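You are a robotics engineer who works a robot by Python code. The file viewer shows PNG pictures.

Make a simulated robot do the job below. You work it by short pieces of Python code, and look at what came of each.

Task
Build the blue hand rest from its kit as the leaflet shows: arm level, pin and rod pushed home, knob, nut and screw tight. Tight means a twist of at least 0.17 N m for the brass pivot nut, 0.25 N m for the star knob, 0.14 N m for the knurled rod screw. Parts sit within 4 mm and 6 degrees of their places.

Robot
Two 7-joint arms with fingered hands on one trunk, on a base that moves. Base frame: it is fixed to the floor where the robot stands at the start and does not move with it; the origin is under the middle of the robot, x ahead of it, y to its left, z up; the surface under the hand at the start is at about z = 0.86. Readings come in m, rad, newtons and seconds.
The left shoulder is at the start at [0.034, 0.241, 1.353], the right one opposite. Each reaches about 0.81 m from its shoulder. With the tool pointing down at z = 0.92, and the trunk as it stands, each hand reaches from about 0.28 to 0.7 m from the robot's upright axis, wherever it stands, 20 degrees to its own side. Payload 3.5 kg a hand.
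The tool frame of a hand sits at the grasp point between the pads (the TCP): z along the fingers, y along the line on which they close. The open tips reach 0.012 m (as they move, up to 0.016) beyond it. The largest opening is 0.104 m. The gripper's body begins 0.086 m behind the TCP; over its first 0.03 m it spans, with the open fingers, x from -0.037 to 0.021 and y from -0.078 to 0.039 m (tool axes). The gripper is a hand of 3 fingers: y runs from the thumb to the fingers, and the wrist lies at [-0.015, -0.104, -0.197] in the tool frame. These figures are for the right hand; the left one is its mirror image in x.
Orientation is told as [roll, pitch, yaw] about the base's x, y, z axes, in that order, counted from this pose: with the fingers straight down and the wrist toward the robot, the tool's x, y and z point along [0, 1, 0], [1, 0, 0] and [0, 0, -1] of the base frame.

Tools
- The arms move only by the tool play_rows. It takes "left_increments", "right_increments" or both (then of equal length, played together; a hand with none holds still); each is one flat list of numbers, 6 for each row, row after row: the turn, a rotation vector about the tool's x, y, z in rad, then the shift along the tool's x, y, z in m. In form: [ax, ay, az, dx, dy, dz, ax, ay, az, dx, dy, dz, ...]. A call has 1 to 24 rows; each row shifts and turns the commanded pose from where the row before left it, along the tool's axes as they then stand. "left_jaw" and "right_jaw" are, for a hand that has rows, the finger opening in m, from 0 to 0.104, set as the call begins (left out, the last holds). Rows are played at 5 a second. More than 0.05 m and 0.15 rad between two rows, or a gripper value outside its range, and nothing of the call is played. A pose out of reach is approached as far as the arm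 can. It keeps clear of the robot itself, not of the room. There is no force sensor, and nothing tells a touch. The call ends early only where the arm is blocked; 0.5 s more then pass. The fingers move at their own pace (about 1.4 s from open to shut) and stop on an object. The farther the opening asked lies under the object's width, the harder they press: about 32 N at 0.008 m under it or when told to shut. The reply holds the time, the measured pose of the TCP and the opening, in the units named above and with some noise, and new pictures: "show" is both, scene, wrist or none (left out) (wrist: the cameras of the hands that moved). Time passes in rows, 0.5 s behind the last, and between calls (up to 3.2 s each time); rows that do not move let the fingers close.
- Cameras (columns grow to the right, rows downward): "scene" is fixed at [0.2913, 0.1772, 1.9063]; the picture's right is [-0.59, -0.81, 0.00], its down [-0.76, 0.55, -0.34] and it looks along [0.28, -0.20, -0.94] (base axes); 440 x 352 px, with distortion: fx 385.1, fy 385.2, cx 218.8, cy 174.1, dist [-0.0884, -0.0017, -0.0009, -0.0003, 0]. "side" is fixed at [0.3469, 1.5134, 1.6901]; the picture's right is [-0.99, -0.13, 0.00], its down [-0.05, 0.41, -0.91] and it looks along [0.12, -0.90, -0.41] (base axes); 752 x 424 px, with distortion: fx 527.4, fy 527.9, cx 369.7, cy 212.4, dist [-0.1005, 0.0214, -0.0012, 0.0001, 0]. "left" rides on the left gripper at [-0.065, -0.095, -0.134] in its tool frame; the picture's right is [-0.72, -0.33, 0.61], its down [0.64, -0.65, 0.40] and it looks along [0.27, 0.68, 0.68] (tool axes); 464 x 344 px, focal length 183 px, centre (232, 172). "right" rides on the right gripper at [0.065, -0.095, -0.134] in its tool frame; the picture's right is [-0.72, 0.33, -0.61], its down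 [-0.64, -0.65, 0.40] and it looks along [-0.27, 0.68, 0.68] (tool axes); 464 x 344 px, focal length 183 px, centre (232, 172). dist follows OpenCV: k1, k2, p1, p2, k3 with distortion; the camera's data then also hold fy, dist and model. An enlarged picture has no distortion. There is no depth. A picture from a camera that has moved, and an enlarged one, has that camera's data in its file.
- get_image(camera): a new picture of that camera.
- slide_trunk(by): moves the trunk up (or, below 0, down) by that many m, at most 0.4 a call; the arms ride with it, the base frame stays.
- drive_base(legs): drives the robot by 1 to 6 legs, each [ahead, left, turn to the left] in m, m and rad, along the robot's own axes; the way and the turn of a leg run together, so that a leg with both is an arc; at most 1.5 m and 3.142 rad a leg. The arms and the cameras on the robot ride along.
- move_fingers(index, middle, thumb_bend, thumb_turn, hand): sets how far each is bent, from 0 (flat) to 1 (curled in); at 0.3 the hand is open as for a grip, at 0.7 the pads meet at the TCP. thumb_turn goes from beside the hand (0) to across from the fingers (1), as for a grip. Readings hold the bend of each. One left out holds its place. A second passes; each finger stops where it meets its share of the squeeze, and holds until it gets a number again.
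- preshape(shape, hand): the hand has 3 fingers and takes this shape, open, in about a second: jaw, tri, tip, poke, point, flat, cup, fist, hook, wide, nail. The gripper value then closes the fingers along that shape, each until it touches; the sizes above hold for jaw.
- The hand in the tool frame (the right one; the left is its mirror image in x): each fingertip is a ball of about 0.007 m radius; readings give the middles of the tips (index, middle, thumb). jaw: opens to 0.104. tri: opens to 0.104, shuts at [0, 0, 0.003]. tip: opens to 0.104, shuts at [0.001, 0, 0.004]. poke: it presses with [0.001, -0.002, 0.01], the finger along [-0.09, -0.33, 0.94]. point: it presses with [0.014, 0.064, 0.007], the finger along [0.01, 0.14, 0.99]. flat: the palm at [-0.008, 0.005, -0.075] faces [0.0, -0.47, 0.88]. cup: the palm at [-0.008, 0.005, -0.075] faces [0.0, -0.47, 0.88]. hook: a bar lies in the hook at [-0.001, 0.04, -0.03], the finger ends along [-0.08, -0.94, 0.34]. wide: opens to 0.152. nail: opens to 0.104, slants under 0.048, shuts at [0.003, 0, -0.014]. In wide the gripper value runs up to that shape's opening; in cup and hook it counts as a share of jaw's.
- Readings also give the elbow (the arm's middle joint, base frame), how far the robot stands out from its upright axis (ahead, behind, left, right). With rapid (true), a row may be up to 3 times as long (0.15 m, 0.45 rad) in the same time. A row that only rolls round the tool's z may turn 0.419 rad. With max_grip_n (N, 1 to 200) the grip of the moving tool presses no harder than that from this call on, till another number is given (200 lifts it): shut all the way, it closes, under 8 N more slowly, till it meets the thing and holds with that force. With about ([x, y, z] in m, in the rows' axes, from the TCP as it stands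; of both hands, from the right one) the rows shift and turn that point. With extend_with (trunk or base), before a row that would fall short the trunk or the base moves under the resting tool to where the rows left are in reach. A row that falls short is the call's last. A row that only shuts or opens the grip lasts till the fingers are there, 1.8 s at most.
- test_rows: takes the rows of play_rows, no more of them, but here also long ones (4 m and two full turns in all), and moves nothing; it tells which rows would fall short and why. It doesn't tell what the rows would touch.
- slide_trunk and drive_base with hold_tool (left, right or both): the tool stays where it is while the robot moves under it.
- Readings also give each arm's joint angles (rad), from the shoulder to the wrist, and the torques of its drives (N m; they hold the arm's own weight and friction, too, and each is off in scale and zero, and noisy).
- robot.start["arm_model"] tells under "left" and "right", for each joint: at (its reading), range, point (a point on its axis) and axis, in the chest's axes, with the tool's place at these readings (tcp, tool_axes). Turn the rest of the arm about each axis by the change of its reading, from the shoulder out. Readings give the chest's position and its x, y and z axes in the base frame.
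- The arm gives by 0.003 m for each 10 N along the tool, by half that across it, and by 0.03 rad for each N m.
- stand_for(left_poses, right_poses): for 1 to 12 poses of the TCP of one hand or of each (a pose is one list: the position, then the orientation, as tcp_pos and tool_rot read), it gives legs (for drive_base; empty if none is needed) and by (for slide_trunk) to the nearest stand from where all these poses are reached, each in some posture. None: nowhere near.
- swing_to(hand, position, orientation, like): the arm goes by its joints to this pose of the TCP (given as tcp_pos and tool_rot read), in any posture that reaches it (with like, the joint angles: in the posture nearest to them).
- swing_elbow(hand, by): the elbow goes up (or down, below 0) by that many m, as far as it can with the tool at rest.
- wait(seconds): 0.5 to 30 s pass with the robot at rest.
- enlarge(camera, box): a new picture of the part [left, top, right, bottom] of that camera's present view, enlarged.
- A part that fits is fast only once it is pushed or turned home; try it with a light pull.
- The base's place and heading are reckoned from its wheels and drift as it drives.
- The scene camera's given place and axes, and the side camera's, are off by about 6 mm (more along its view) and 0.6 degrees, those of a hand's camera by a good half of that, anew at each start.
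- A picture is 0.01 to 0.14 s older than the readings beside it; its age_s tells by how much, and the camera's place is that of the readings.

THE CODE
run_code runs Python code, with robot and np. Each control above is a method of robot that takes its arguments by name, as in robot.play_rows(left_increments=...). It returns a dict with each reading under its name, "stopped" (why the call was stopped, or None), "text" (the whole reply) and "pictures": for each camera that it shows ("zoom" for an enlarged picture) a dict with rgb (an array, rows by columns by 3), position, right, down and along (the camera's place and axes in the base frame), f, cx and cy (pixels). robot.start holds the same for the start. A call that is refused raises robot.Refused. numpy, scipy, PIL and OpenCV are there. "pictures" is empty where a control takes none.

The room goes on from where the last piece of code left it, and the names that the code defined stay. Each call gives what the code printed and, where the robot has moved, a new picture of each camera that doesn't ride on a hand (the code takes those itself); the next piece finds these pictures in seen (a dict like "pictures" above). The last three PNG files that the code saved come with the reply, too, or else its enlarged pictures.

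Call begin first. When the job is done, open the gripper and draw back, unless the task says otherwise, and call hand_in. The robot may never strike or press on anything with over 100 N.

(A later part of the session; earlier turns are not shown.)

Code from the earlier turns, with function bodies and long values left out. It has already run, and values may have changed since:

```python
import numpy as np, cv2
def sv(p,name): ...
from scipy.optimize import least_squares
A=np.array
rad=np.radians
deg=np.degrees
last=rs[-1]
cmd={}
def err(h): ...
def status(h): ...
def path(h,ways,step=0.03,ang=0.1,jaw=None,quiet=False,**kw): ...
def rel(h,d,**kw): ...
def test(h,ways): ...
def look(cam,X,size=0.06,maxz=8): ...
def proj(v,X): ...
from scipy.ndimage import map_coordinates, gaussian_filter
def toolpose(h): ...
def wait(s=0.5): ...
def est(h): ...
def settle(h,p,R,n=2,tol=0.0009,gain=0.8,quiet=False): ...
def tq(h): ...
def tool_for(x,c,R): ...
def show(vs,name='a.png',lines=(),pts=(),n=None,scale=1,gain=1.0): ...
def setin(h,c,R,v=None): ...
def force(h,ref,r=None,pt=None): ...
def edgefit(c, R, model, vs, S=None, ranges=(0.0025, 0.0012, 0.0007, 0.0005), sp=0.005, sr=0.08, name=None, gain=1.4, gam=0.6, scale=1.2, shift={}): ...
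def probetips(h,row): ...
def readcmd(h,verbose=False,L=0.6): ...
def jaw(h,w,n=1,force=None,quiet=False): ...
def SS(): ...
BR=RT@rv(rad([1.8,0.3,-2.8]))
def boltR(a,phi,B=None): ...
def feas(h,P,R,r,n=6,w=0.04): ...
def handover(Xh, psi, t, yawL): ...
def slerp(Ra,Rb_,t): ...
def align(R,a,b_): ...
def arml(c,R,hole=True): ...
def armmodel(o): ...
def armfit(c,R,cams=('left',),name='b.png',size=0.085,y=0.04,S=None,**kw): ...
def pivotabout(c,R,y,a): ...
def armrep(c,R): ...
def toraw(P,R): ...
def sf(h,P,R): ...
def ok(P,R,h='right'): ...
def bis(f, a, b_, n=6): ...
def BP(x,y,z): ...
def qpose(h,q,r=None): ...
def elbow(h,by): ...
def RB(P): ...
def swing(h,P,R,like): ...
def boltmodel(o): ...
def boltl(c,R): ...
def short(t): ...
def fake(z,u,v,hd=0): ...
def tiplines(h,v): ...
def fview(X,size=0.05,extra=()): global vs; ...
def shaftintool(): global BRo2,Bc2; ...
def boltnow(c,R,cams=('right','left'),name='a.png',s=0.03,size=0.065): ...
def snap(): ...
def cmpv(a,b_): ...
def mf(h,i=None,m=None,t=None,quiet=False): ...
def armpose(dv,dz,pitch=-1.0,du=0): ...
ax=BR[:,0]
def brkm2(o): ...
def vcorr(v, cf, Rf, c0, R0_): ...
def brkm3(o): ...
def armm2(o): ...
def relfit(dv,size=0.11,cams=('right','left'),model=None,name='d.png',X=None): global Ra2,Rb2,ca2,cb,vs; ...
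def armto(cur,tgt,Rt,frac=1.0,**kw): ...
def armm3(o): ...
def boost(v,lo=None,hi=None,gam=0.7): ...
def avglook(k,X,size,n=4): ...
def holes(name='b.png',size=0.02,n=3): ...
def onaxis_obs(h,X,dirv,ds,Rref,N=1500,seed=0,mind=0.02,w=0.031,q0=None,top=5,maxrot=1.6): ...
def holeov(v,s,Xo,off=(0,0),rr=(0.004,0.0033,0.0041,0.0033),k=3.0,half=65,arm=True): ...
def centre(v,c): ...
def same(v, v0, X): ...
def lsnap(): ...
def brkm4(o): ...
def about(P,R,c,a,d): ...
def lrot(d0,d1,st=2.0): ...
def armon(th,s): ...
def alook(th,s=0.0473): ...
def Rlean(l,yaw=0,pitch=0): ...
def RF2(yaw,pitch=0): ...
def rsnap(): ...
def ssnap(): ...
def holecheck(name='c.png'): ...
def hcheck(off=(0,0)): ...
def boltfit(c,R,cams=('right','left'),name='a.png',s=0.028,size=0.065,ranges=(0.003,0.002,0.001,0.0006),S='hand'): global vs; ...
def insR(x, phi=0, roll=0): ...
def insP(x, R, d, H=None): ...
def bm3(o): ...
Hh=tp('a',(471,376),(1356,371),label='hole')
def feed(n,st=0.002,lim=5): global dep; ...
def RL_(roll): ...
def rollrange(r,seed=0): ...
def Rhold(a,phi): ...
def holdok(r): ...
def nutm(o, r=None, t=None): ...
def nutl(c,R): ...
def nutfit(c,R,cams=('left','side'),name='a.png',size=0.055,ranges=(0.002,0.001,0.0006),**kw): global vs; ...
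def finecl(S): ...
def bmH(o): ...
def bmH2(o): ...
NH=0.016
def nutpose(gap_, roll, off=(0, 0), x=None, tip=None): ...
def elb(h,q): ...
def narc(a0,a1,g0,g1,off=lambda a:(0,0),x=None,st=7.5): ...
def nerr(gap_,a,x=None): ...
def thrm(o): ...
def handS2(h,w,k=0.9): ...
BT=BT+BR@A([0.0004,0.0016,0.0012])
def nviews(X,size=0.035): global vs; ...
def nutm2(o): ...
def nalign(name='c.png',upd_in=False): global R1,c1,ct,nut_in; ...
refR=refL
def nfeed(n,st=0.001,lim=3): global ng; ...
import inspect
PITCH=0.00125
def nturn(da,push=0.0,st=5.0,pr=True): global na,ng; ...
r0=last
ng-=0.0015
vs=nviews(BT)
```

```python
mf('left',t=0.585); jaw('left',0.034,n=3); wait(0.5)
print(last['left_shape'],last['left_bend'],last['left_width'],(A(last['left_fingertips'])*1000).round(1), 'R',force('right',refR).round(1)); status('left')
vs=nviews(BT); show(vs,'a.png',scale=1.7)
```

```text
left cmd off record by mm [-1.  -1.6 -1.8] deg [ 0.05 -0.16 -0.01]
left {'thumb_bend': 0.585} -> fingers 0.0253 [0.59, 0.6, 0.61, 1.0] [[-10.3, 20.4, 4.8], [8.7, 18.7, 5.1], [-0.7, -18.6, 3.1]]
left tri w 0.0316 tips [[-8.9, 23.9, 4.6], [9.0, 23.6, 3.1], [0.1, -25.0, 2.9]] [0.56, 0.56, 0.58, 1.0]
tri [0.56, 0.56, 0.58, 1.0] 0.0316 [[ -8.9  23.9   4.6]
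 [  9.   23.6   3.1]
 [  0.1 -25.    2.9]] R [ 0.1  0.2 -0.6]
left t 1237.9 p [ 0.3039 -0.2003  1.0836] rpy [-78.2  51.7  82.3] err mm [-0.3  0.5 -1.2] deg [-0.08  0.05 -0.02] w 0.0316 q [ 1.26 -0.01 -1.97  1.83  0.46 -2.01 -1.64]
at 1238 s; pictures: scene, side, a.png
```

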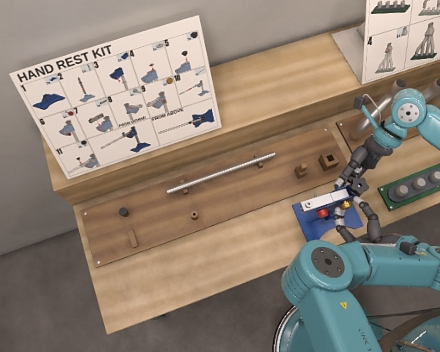

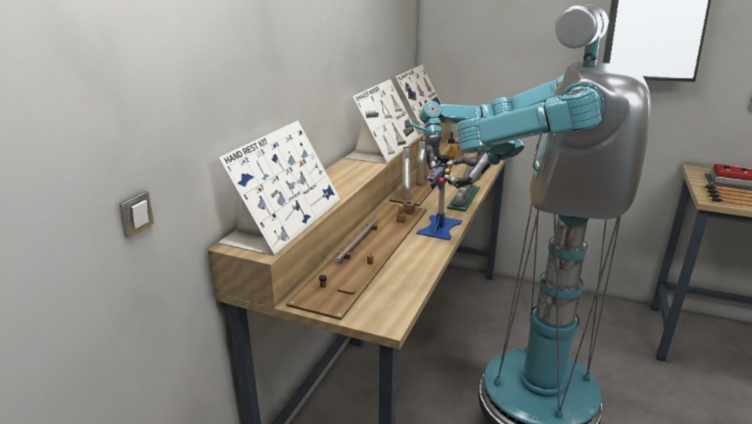

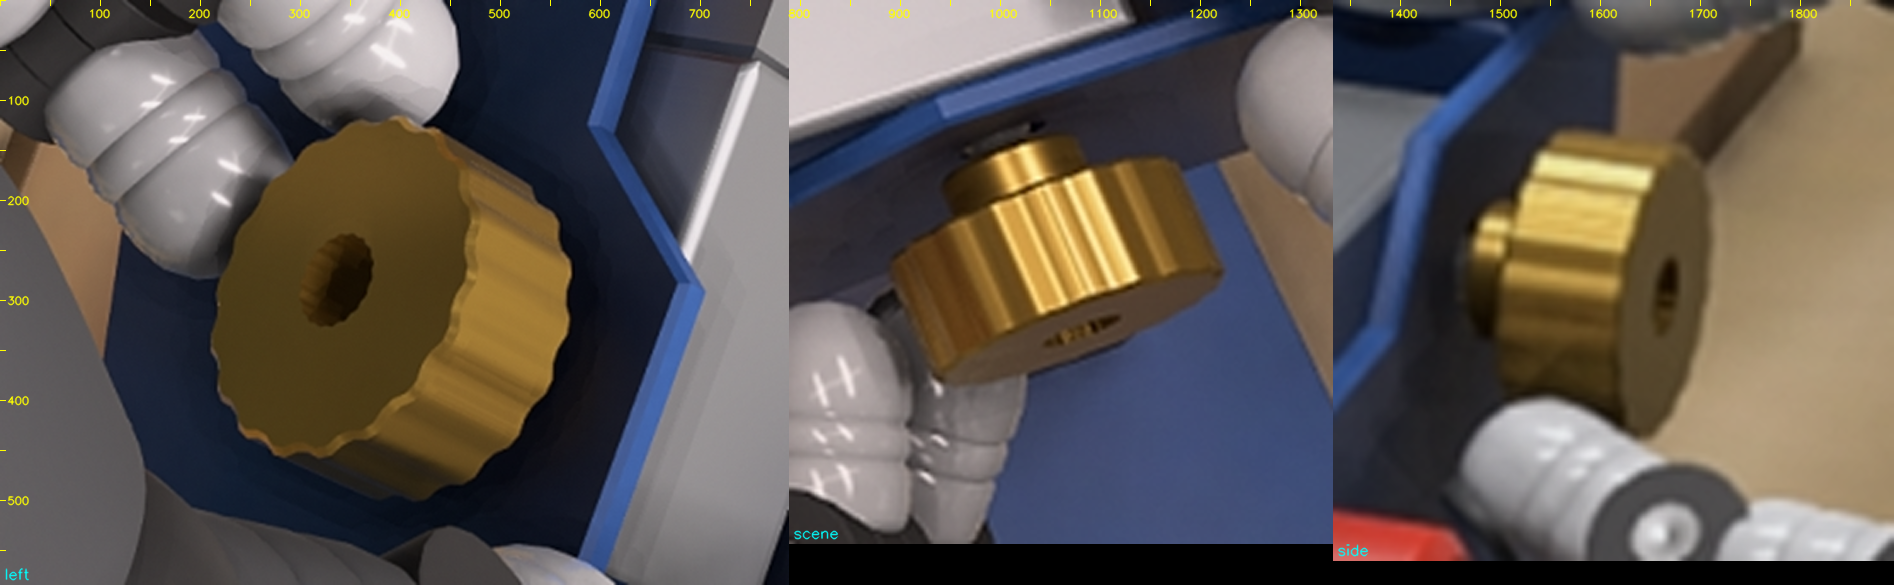

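```python
NC0=BT+ax*(0.0116-NH)
c1,R1=edgefit(NC0,RL_(0),nutm2,vs,handS2('left',0.034),ranges=(0.002,0.0012,0.0006,0.0004),sp=0.003,sr=0.03,name='c.png',scale=1.7)
print('nut outer face rel BT',(BR.T@(c1-BT)*1000).round(2),'axis',(BR.T@R1[:,2]).round(3))
x=setin('left',c1,R1); print('in hand',(x[0]*1000).round(1),x[1][:,2].round(3))
c2,R2=edgefit(NC0,RL_(0),nutm2,{k:vs[k] for k in ('scene','side')},handS2('left',0.034),ranges=(0.002,0.0012,0.0006,0.0004),sp=0.003,sr=0.03)
print('fixed only',(BR.T@(c2-BT)*1000).round(2),'axis',(BR.T@R2[:,2]).round(3))
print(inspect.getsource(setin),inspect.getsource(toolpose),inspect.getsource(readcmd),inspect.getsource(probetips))
```

```text
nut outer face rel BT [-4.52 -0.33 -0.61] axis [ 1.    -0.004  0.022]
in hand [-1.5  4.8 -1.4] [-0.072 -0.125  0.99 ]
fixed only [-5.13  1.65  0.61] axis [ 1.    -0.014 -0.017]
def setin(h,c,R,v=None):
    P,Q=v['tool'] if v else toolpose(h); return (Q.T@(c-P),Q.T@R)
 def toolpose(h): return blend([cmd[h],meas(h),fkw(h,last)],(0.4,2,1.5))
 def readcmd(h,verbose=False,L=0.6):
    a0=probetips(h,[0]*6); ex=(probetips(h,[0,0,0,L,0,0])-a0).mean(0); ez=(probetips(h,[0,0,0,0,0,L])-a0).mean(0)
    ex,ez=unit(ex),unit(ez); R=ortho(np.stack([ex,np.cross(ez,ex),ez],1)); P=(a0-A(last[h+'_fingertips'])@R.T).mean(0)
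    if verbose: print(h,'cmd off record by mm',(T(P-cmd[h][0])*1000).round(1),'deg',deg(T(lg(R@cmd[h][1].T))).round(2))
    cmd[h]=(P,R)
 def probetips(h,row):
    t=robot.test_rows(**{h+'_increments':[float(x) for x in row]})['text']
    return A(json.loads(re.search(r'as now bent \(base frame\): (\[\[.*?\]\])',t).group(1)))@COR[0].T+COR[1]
at 1238 s; pictures: c.png
```

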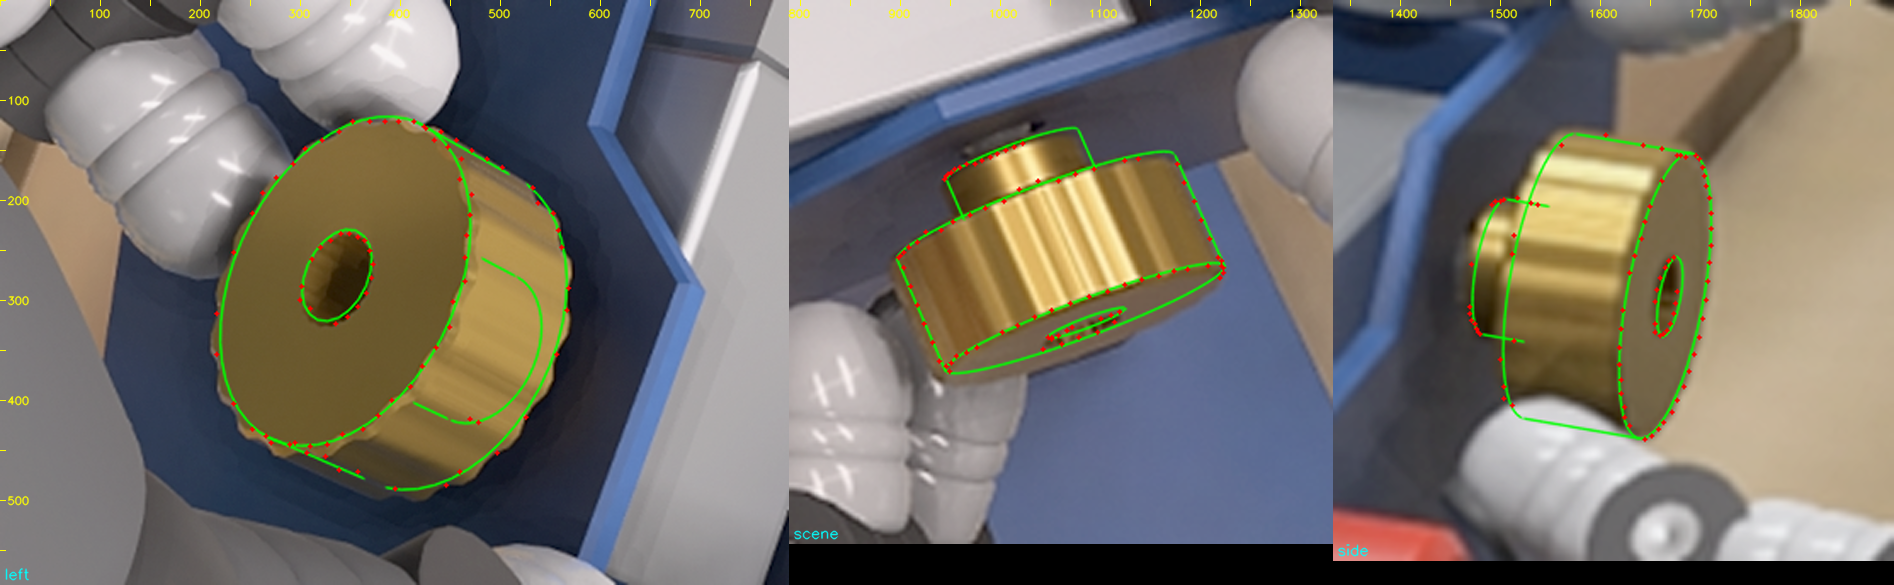

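```python
NOUT=BT+BR@A([-0.0047,0.0003,0.0])   # outer face centre
nsq=(A([0,0.0011,-0.0012]),np.eye(3))
def npose(a,dx=0.0): return tool_for(nsq,NOUT+ax*dx,RL_(a))
def nback(a0,a1,st=7.5):
    n=max(1,int(np.ceil(abs(a1-a0)/st))); return [npose(a0+(a1-a0)*t) for t in np.linspace(0,1,n+1)[1:]]
def nrel():
    P,Q=est('left'); return (Q.T@(NOUT-P)-nsq[0])*1000
path('left',[npose(128)],step=0.002,ang=0.03); print(nrel().round(1))
print(test('left',nback(128,20,30))[:300])
path('left',nback(128,75),ang=0.149); print(nrel().round(1))
path('left',nback(75,25),ang=0.149); print(nrel().round(1))
na=25
settle('left',*npose(na))
vs=nviews(BT); show(vs,'a.png',scale=1.7,lines=nutl(NOUT,RL_(0))); print(force('right',refR).round(1))
```

```text
left t 1239.3 p [ 0.305  -0.1968  1.0826] rpy [-89.4  51.8  72.7] err mm [ 0.2 -0.   0.4] deg [ 0.22 -0.03  0.09] w 0.0316 q [ 1.3  -0.05 -2.1   1.82  0.43 -2.01 -1.52]
[ 0.5  0.2 -0.3]
every row is in reach
left fingertips at the last pose, as now bent (base frame): [[0.306, -0.215, 1.065], [0.305, -0.221, 1.082], [0.319, -0.174, 1.09]]
left t 1241.4 p [ 0.3059 -0.1952  1.0835] rpy [  89.    74.8 -108.8] err mm [0.8 0.6 1.1] deg [-0.17 -0.03  0.05] w 0.0316 q [ 1.22  0.34 -1.95  2.14  0.04 -1.54 -1.02]
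[ 0.6  1.4 -0.7]
left t 1243.1 p [ 0.3061 -0.194   1.0813] rpy [  89.4   24.9 -108.1] err mm [ 0.8  1.2 -0.5] deg [-0.04  0.24  0.07] w 0.0316 q [ 0.95  0.65 -1.82  2.14 -0.62 -0.96 -0.28]
[ 1.   1.2 -0.1]
left at [ 0.3455 -0.1093  1.0822] off mm [ 0.1 -0.2  0.4] deg [0.47 0.01 0.13] q [ 0.96  0.64 -1.82  2.14 -0.61 -0.97 -0.29]
[ 0.2  0.2 -0.7]
at 1244 s; pictures: scene, side, a.png
```

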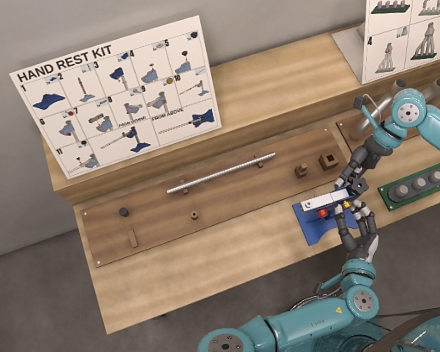

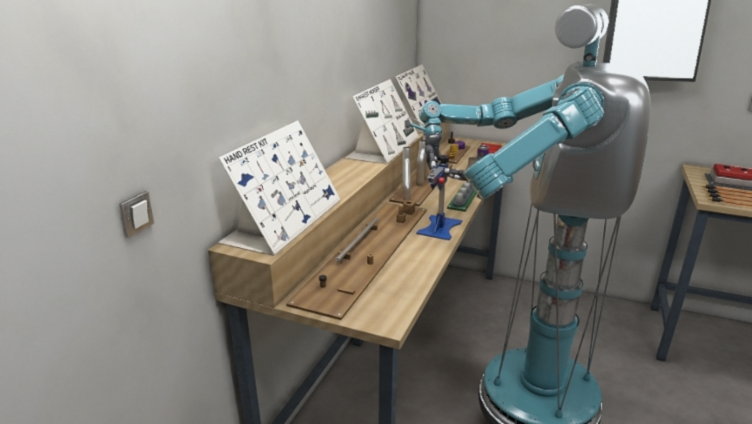

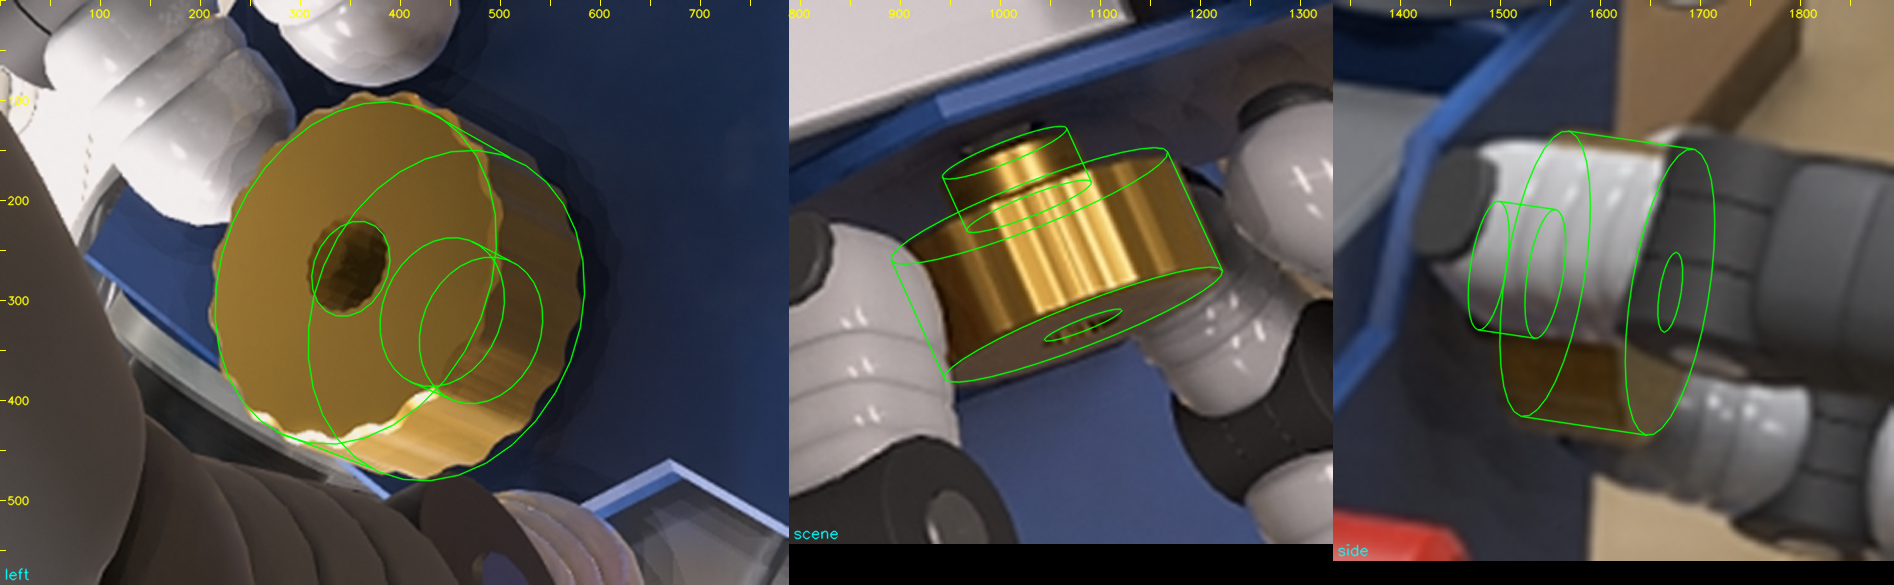

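```python
LOG=[]
def nstroke(a1=128,w=0.0195,chunk=17.2,pr=True,tag=None):
    global na,NOUT
    out=[]
    off=cmd['left'][0]-npose(na)[0]
    n=int(np.ceil((a1-na)/chunk-1e-6)); a0=na
    for a in np.linspace(a0,a1,n+1)[1:]:
        ways=[]
        for b in np.linspace(na,a,4)[1:]:
            P,Q=npose(b,PITCH*(b-na)/360); ways.append((P+off*(1-(b-a0)/(a1-a0))*0.7,Q))
        path('left',ways,ang=0.149,quiet=True); NOUT=NOUT+ax*PITCH*(a-na)/360; na=a
        e=err('left'); out.append((a,last))
        if pr: print('a',round(a,1),'rel',nrel().round(1),'lag',(BR.T@e[1]).round(2),'RF',force('right',refR).round(1),'tq',tq('left')[4:].round(2),'bend',last['left_bend'][:3])
    LOG.append(out); return out
jaw('left',0.0195,n=5); wait(0.5); print(last['left_bend'],last['left_width'],(A(last['left_fingertips'])*1000).round(1).tolist(), 'R',force('right',refR).round(1))
va=avglook('left',NOUT+ax*0.005,0.035,1)
nstroke()
vs=nviews(BT); vs=dict(start=va,**vs); show(vs,'a.png',scale=1.25)
```

```text
left tri w 0.0206 tips [[-8.1, 17.7, 4.3], [9.0, 16.8, 3.9], [-0.2, -17.2, 2.9]] [0.62, 0.62, 0.62, 1.0]
[0.62, 0.62, 0.62, 1.0] 0.0203 [[-8.1, 17.7, 4.3], [9.0, 16.8, 3.9], [-0.2, -17.2, 2.9]] R [ 0.1  0.1 -0.7]
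a 42.2 rel [ 0.4 -0.5  0.5] lag [ 0.02  0.11 -0.18] RF [ 0.3 -0.  -0.7] tq [-0.61 -0.2   0.  ] bend [0.62, 0.63, 0.62]
a 59.3 rel [-0.5  0.6  0.1] lag [-0.07  0.12  0.07] RF [ 0.3  0.1 -0.4] tq [-0.88 -0.39 -0.12] bend [0.62, 0.63, 0.62]
a 76.5 rel [-0.7  0.4  0.4] lag [ 0.01  0.05 -0.3 ] RF [ 0.3  0.1 -0.5] tq [-0.74 -0.43 -0.1 ] bend [0.62, 0.63, 0.62]
a 93.7 rel [ 0.4  0.  -0.1] lag [-0.02  0.07  0.09] RF [ 0.2 -0.1 -0.8] tq [-0.53 -0.92 -0.08] bend [0.62, 0.63, 0.62]
a 110.8 rel [-0.2 -0.5  0.3] lag [0.02 0.12 0.1 ] RF [ 0.4  0.2 -1. ] tq [-0.37 -0.78 -0.11] bend [0.62, 0.63, 0.62]
a 128.0 rel [ 0.2 -0.3  0.2] lag [ 0.11 -0.   -0.09] RF [ 0.2 -0.  -0.8] tq [-0.34 -0.96 -0.06] bend [0.62, 0.63, 0.62]
at 1253 s; pictures: scene, side, a.png
```

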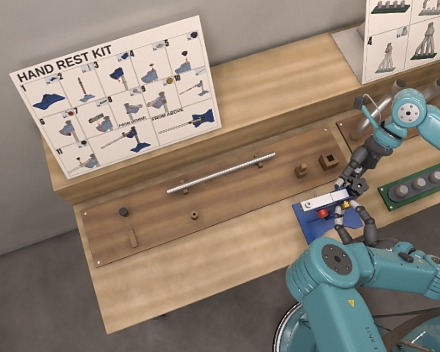

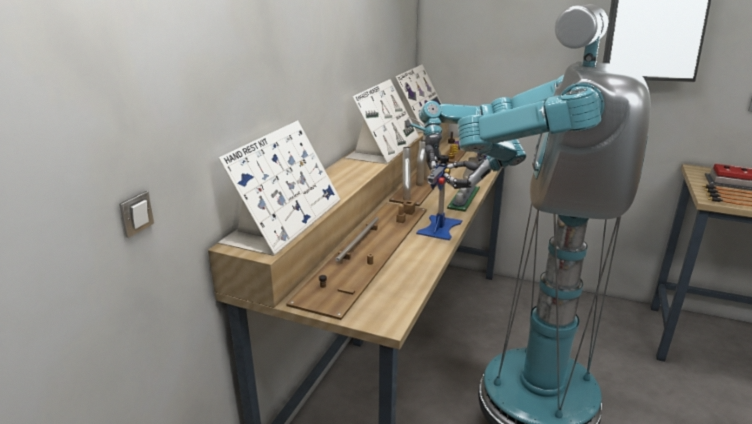

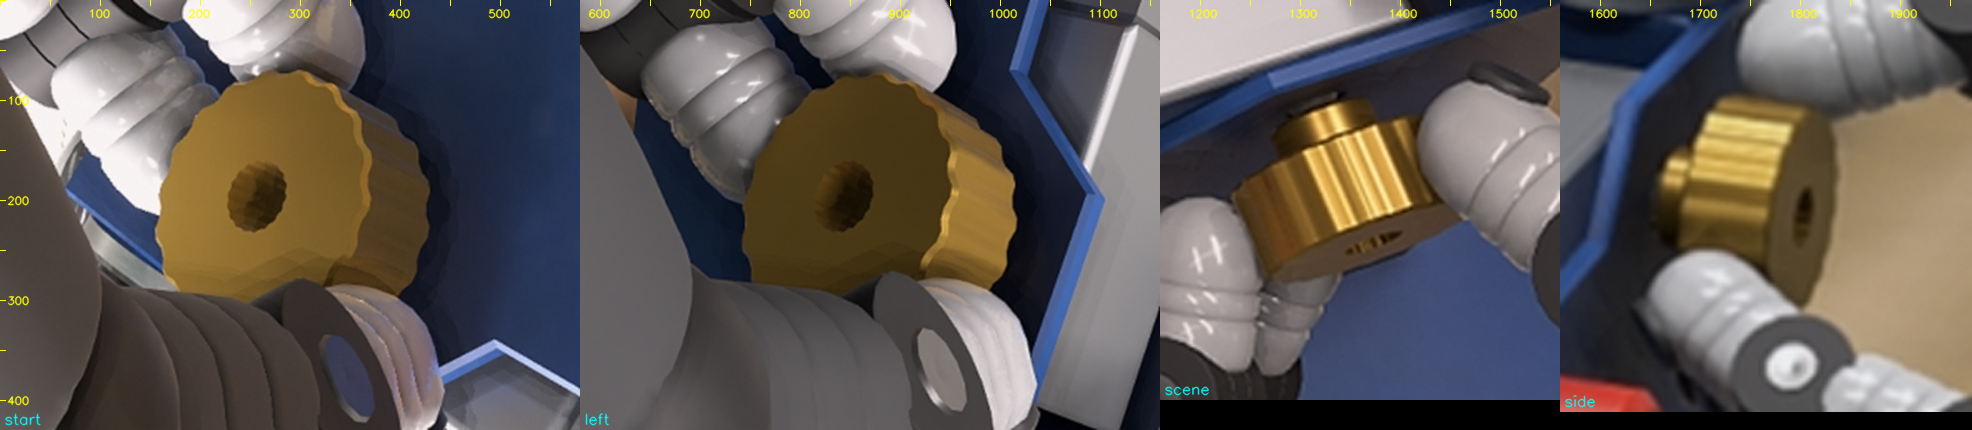

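```python
def ncycle(w=0.0195,a0=25,a1=128,**kw):
    global na,va,vs
    jaw('left',0.032,n=3,quiet=True)
    path('left',nback(na,a0),ang=0.149,quiet=True); na=a0
    settle('left',*npose(na),quiet=True)
    jaw('left',w,n=5,quiet=True); wait(0.5)
    va=avglook('left',NOUT+ax*0.005,0.035,1)
    out=nstroke(a1,**kw)
    vs=nviews(BT); vs=dict(start=va,**vs); show(vs,'a.png',scale=1.25)
    return out
_=ncycle()
```

```text
a 42.2 rel [ 0.3 -0.1 -1. ] lag [ 0.08 -0.11 -0.3 ] RF [ 0.2 -0.3 -0.3] tq [-1.15 -0.58 -0.07] bend [0.62, 0.63, 0.62]
a 59.3 rel [-0.2  0.9  0.2] lag [-0.01  0.21 -0.01] RF [-0.1 -0.3 -0.6] tq [-0.87 -0.92 -0.1 ] bend [0.61, 0.62, 0.62]
a 76.5 rel [ 0.3  1.1 -1.3] lag [0.02 0.2  0.02] RF [-0.4 -0.4 -0.3] tq [-1.16 -0.99 -0.1 ] bend [0.61, 0.61, 0.62]
a 93.7 rel [ 0.3 -0.  -0.8] lag [-0.36  0.07 -0.26] RF [-0.2  0.1 -0.7] tq [-1.01 -0.78 -0.07] bend [0.62, 0.62, 0.62]
a 110.8 rel [ 0.4  0.  -0.1] lag [ 0.42  0.19 -0.11] RF [ 0.3 -0.2 -0.5] tq [-0.98 -1.19 -0.04] bend [0.63, 0.62, 0.62]
a 128.0 rel [ 0.8 -0.1  0.1] lag [-0.12  0.17 -0.15] RF [ 0.5  0.2 -0.8] tq [-0.57 -0.93 -0.03] bend [0.62, 0.62, 0.63]
at 1268 s; pictures: scene, side, a.png
```

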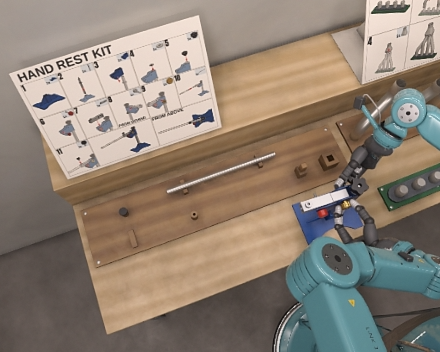

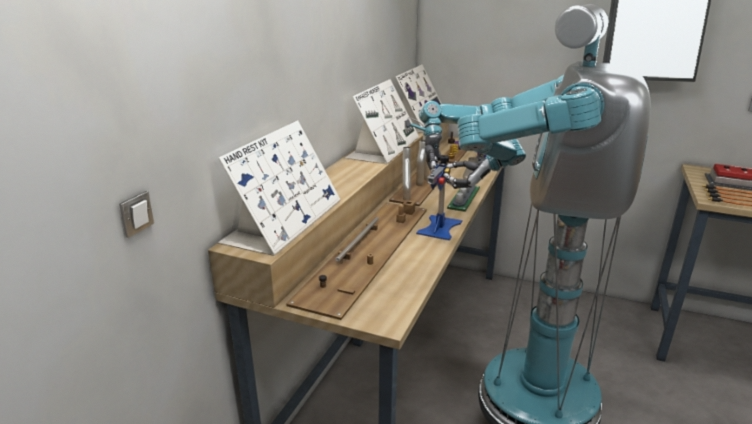

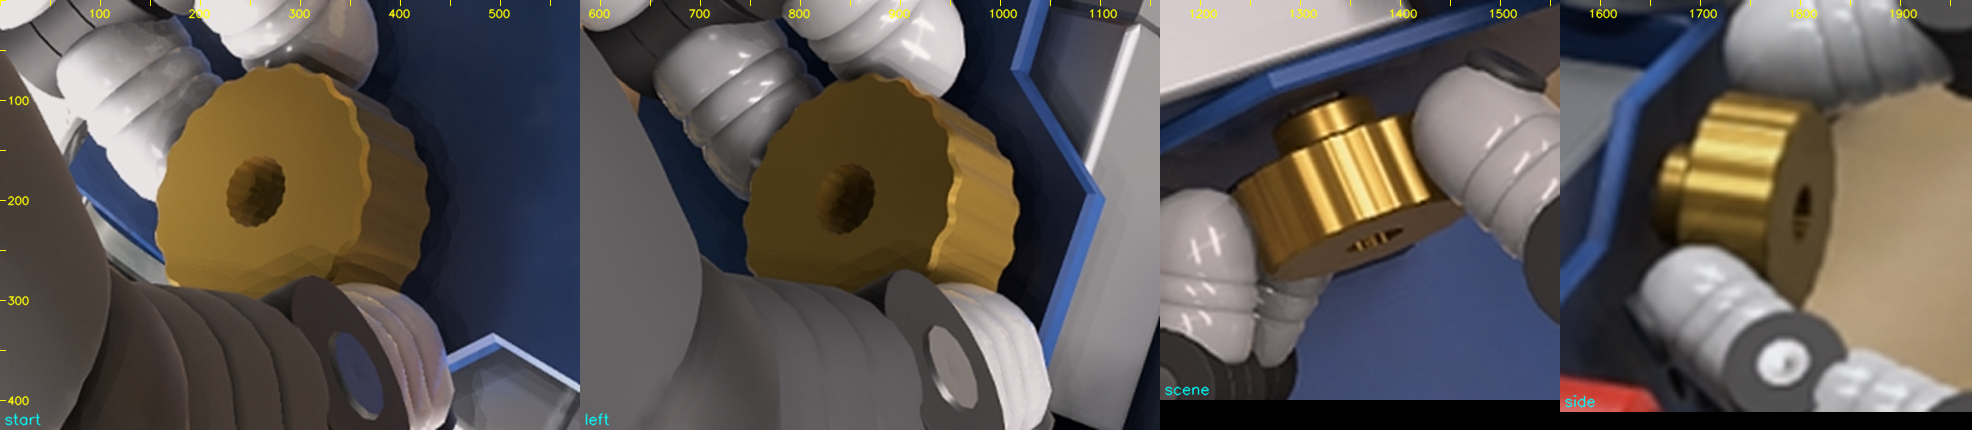

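```python
_=ncycle(); print((BR.T@(NOUT-BT)*1000).round(2))
```

```text
a 42.2 rel [-0.4 -0.6  0.4] lag [ 0.2   0.19 -0.16] RF [-0.3  0.  -0.3] tq [-1.15 -0.2  -0.1 ] bend [0.62, 0.63, 0.62]
a 59.3 rel [-0.9  0.1  1.1] lag [0.22 0.15 0.12] RF [-0.5  0.2 -0.8] tq [-1.14 -0.48 -0.1 ] bend [0.62, 0.62, 0.63]
a 76.5 rel [ 0.8 -0.7  0.1] lag [-0.04  0.1  -0.02] RF [-0.4 -0.2 -0.3] tq [-1.07 -0.72 -0.03] bend [0.61, 0.61, 0.62]
a 93.7 rel [-0.2 -0.4  0.6] lag [ 0.22 -0.02  0.03] RF [-0.2 -0.3 -0.4] tq [-0.79 -1.01 -0.1 ] bend [0.62, 0.62, 0.63]
a 110.8 rel [0.3 1.1 1.4] lag [-0.2  -0.13  0.01] RF [ 0.3 -0.1 -0.5] tq [-1.11 -1.23  0.  ] bend [0.63, 0.62, 0.62]
a 128.0 rel [ 0.3 -0.1  1.5] lag [ 0.05  0.28 -0.06] RF [-0.6 -0.1 -0.4] tq [-0.91 -1.34 -0.01] bend [0.63, 0.63, 0.64]
[-3.63  0.3   0.  ]
at 1281 s; pictures: scene, side, a.png
```

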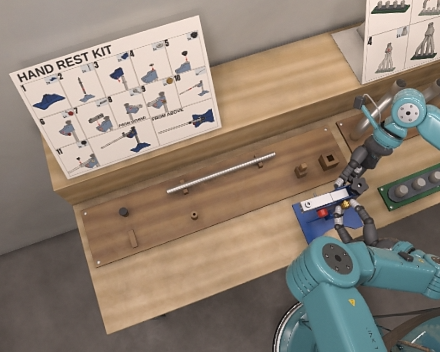

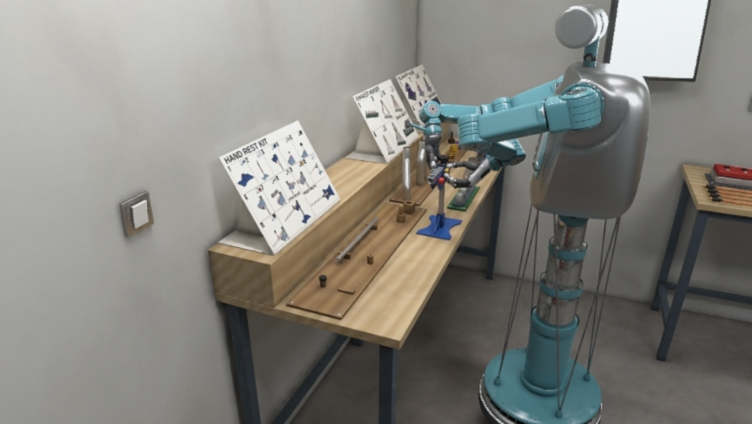

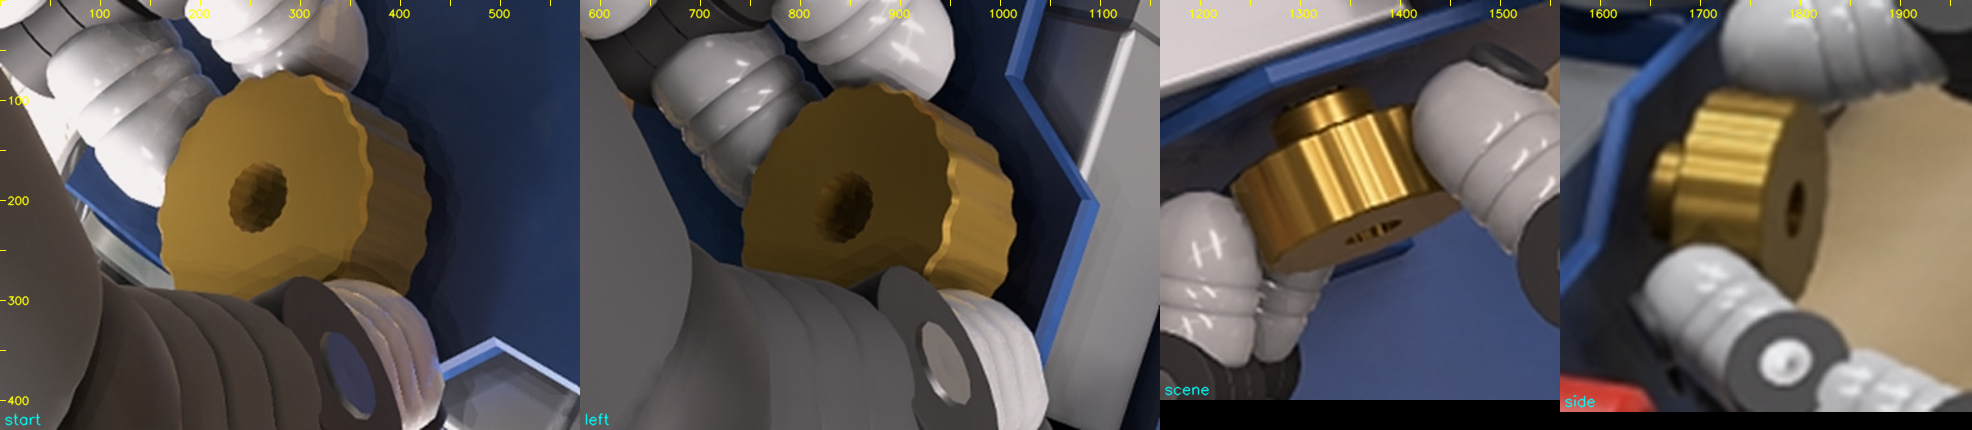

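```python
jaw('left',0.032,n=4,quiet=True); wait(0.5)
vs=nviews(BT); vs['right']=avglook('right',Hh,0.03,2); show(vs,'a.png',scale=1.25)
v2={k:avglook(k,Hh,0.035,2) for k in ('scene','side')}; show(v2,'b.png',scale=1.5)
print(force('right',refR).round(1))
```

```text
[ 0.2  0.2 -0.7]
at 1283 s; pictures: scene, side, a.png, b.png
```

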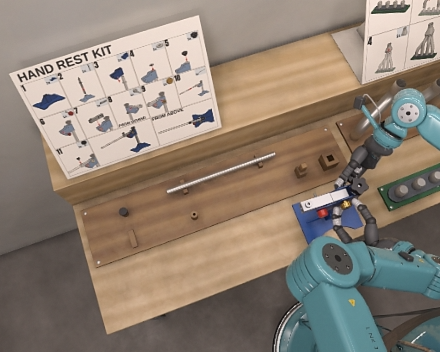

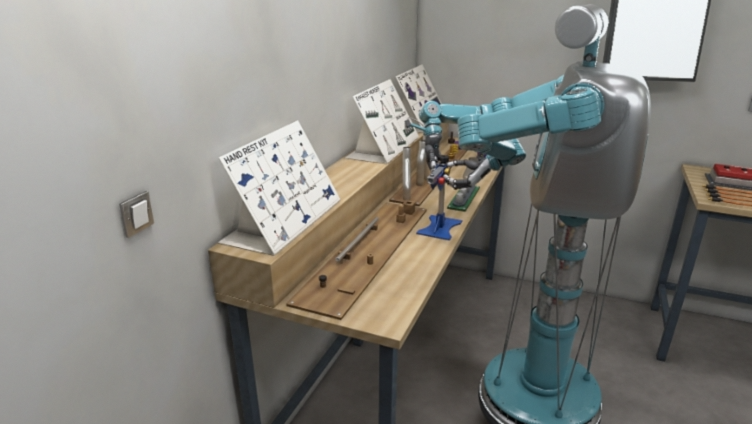

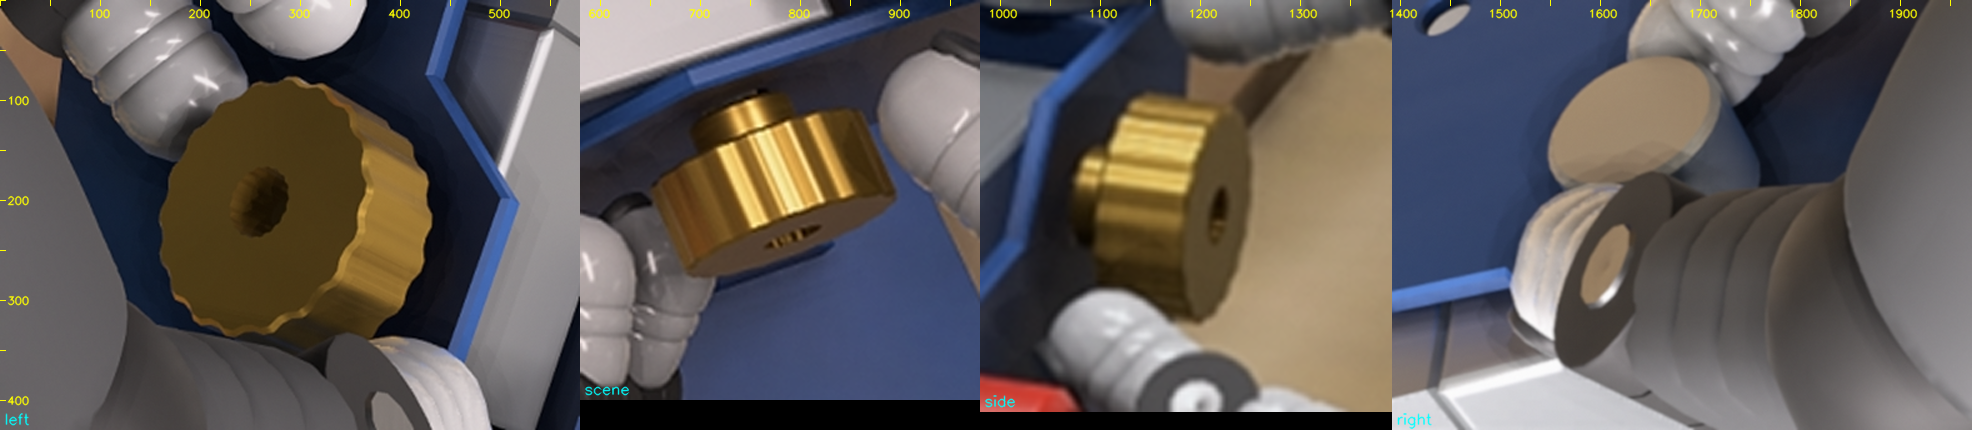

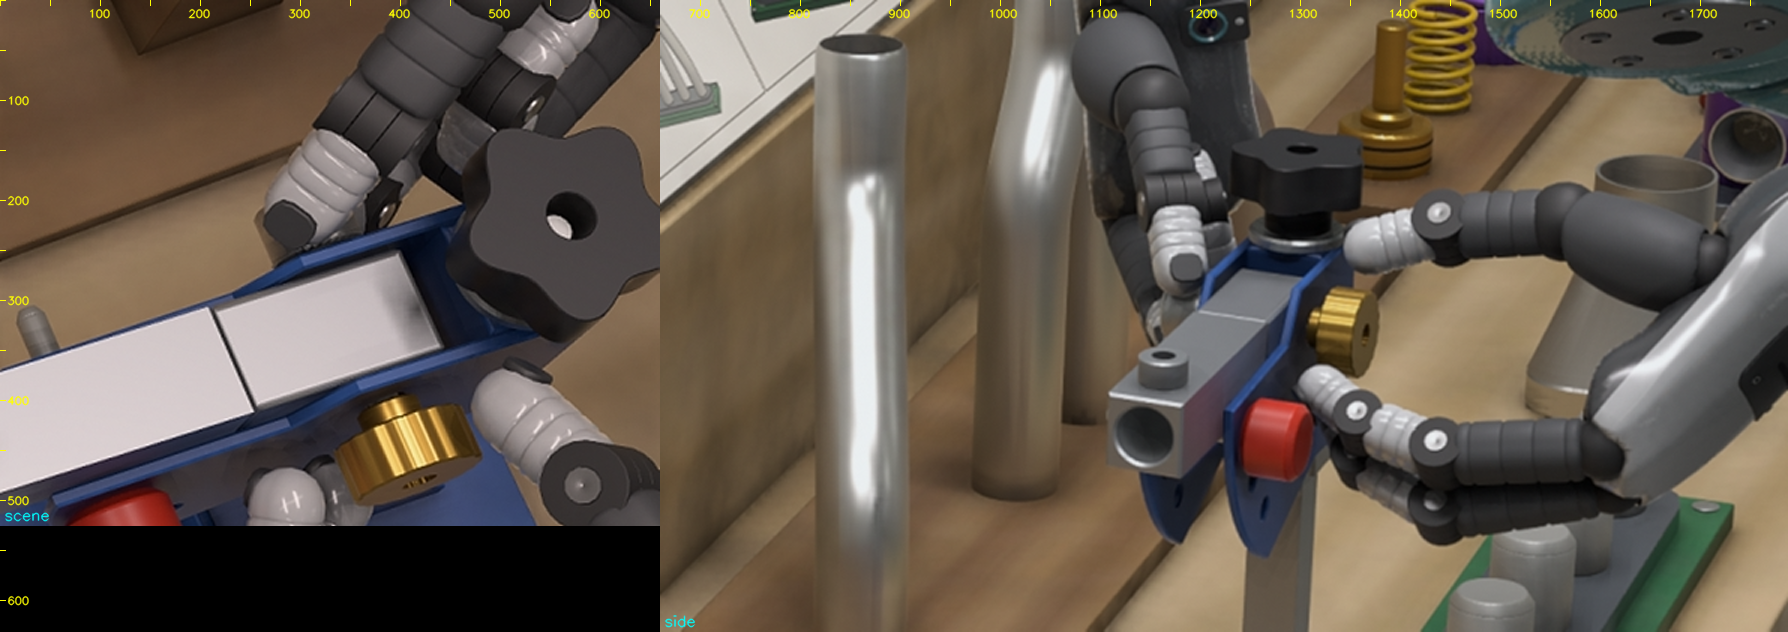

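```python
def nface(v,half=0.016,n=320):
    P,Q=v['tool']; c=P+Q@nsq[0]
    g=np.linspace(-half,half,n); X=c+g[None,:,None]*Q[:,0]+g[:,None,None]*Q[:,1]
    uv=proj(v,X.reshape(-1,3)).reshape(n,n,2).astype(np.float32)
    return cv2.remap(v['rgb'],uv[...,0],uv[...,1],cv2.INTER_CUBIC)
im=nface(vs['left']); im2=nface(va)
sv(cv2.resize(np.concatenate([im,im2],1),None,fx=2,fy=2),'c.png')
```

```text
at 1283 s; pictures: c.png
```

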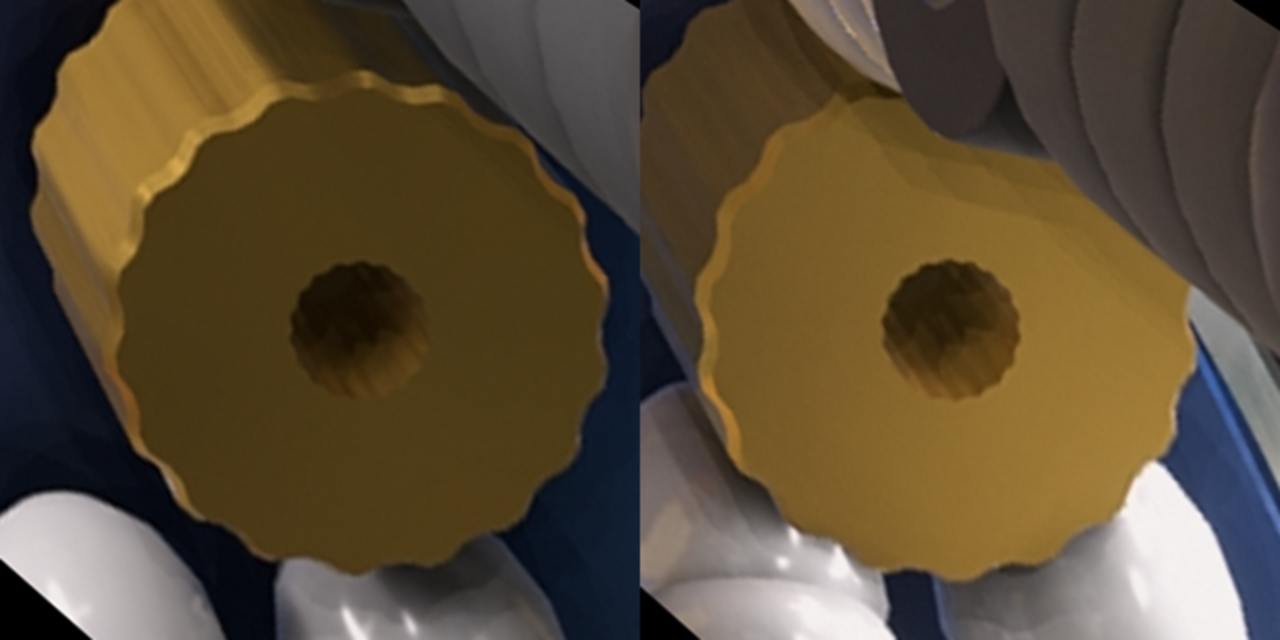

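```python
def nphase(v=None,pr=False):
    v=v or look('left',NOUT+ax*0.005,0.035); im=nface(v).astype(np.float32)
    m=(im[...,0]-im[...,2])/(im[...,0]+im[...,2]+25); m=gaussian_filter(m,0.8)
    th=rad(np.arange(5,135,0.7)); rr=np.arange(95,150,0.25)
    S=cv2.remap(m,(159.5+rr[None]*np.cos(th)[:,None]).astype(np.float32),(159.5+rr[None]*np.sin(th)[:,None]).astype(np.float32),cv2.INTER_LINEAR)
    ins=np.median(S[:,:20],1); r=A([rr[np.argmax(s<0.6*i)] for s,i in zip(S,ins)])
    M=np.c_[np.ones_like(th),np.cos(th),np.sin(th)]; k=np.linalg.lstsq(M,r,rcond=None)[0]
    # polar angle about the fitted centre, radius fixed
    X=np.c_[r*np.cos(th),r*np.sin(th)]; c=least_squares(lambda c:np.linalg.norm(X-c,axis=1)-122.0,[0,0],loss='soft_l1').x
    t2=np.arctan2(*(X-c).T[::-1]); r2=np.linalg.norm(X-c,axis=1)
    M=np.c_[np.ones_like(t2),np.cos(t2),np.sin(t2),np.cos(18*t2),np.sin(18*t2)]; k=np.linalg.lstsq(M,r2,rcond=None)[0]
    return round(float(deg(np.arctan2(k[4],k[3]))/18%20),1),round(float(np.hypot(k[3],k[4])),1),(c*0.1).round(1)
print(nphase(vs['left']),nphase(va))
NOUT=BT+BR@A([-0.0038,0.0003,0.0])
def ntight(a1,chunk=7.0):
    global na
    out=[]; n=int(np.ceil((a1-na)/chunk-1e-6))
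    for a in np.linspace(na,a1,n+1)[1:]:
        P,Q=cmd['left']; path('left',[about(P,Q,NOUT,ax,d) for d in np.linspace(0,a-na,3)[1:]],ang=0.149,quiet=True); na=a
        e=err('left'); out.append((a,last))
        print('a',round(a,1),'ph',nphase(),'rel',nrel().round(1),'lag',(BR.T@e[1])[0].round(2),'RF',force('right',refR).round(1),'tq',tq('left')[4:].round(2),'Rtq',tq('right')[4:].round(2))
    LOG.append(out)
path('left',nback(na,25),ang=0.149,quiet=True); na=25; settle('left',*npose(na))
jaw('left',0.0185,n=5); wait(0.5); print(nphase(),tq('left')[4:].round(2),force('right',refR).round(1))
ntight(67)
vs=nviews(BT); show(vs,'a.png',scale=1.5)
```

```text
(12.1, 2.7, array([1.9, 0.3])) (7.1, 2.7, array([-0.7,  0.5]))
left at [ 0.3465 -0.1092  1.0829] off mm [0.1 0.  1.2] deg [ 0.03 -0.36 -0.36] q [ 0.95  0.65 -1.82  2.14 -0.63 -0.95 -0.29]
left tri w 0.0206 tips [[-9.1, 17.3, 3.5], [8.9, 16.1, 3.7], [-0.5, -15.8, 1.8]] [0.62, 0.63, 0.62, 1.0]
left cmd off record by mm [-0.  -0.1  0.6] deg [-0.08 -0.01 -0.01]
(9.9, 2.6, array([-0.7,  1.1])) [-1.18 -0.58 -0.08] [ 0.4 -0.1 -0.4]
a 32.0 ph (7.3, 2.6, array([-0.4,  0.8])) rel [-1.  -0.4  0.1] lag -0.01 RF [ 0.3 -0.1 -0.5] tq [-0.92 -0.7  -0.07] Rtq [-0.13 -0.04  0.01]
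a 39.0 ph (6.4, 2.6, array([-0.7,  0.6])) rel [-0.8 -0.9  0.6] lag -0.02 RF [ 0.5  0.1 -0.6] tq [-1.16 -0.38 -0.13] Rtq [-0.14  0.01  0.05]
a 46.0 ph (6.1, 2.6, array([-0.4,  0.6])) rel [-0.8 -0.7  0.2] lag -0.09 RF [ 0.2  0.1 -0.8] tq [-0.93 -0.56 -0.11] Rtq [-0.16 -0.04  0.01]
a 53.0 ph (5.9, 2.7, array([-0.5,  0.3])) rel [-0.7 -0.5  0.3] lag -0.15 RF [ 0.8  0.2 -1.1] tq [-0.79 -0.36 -0.11] Rtq [-0.23  0.06  0.06]
a 60.0 ph (5.5, 2.6, array([-0.7,  0.7])) rel [-2.3  0.4 -0.5] lag 0.3 RF [ 0.8 -0.1 -1. ] tq [-1.42 -0.67 -0.08] Rtq [-0.27  0.03  0.05]
a 67.0 ph (4.2, 2.5, array([-0.6,  0.6])) rel [-2.1 -0.  -0.4] lag 0.23 RF [ 0.6  0.1 -0.8] tq [-1.41 -0.49 -0.12] Rtq [-0.17  0.04  0.03]
at 1295 s; pictures: scene, side, a.png
```

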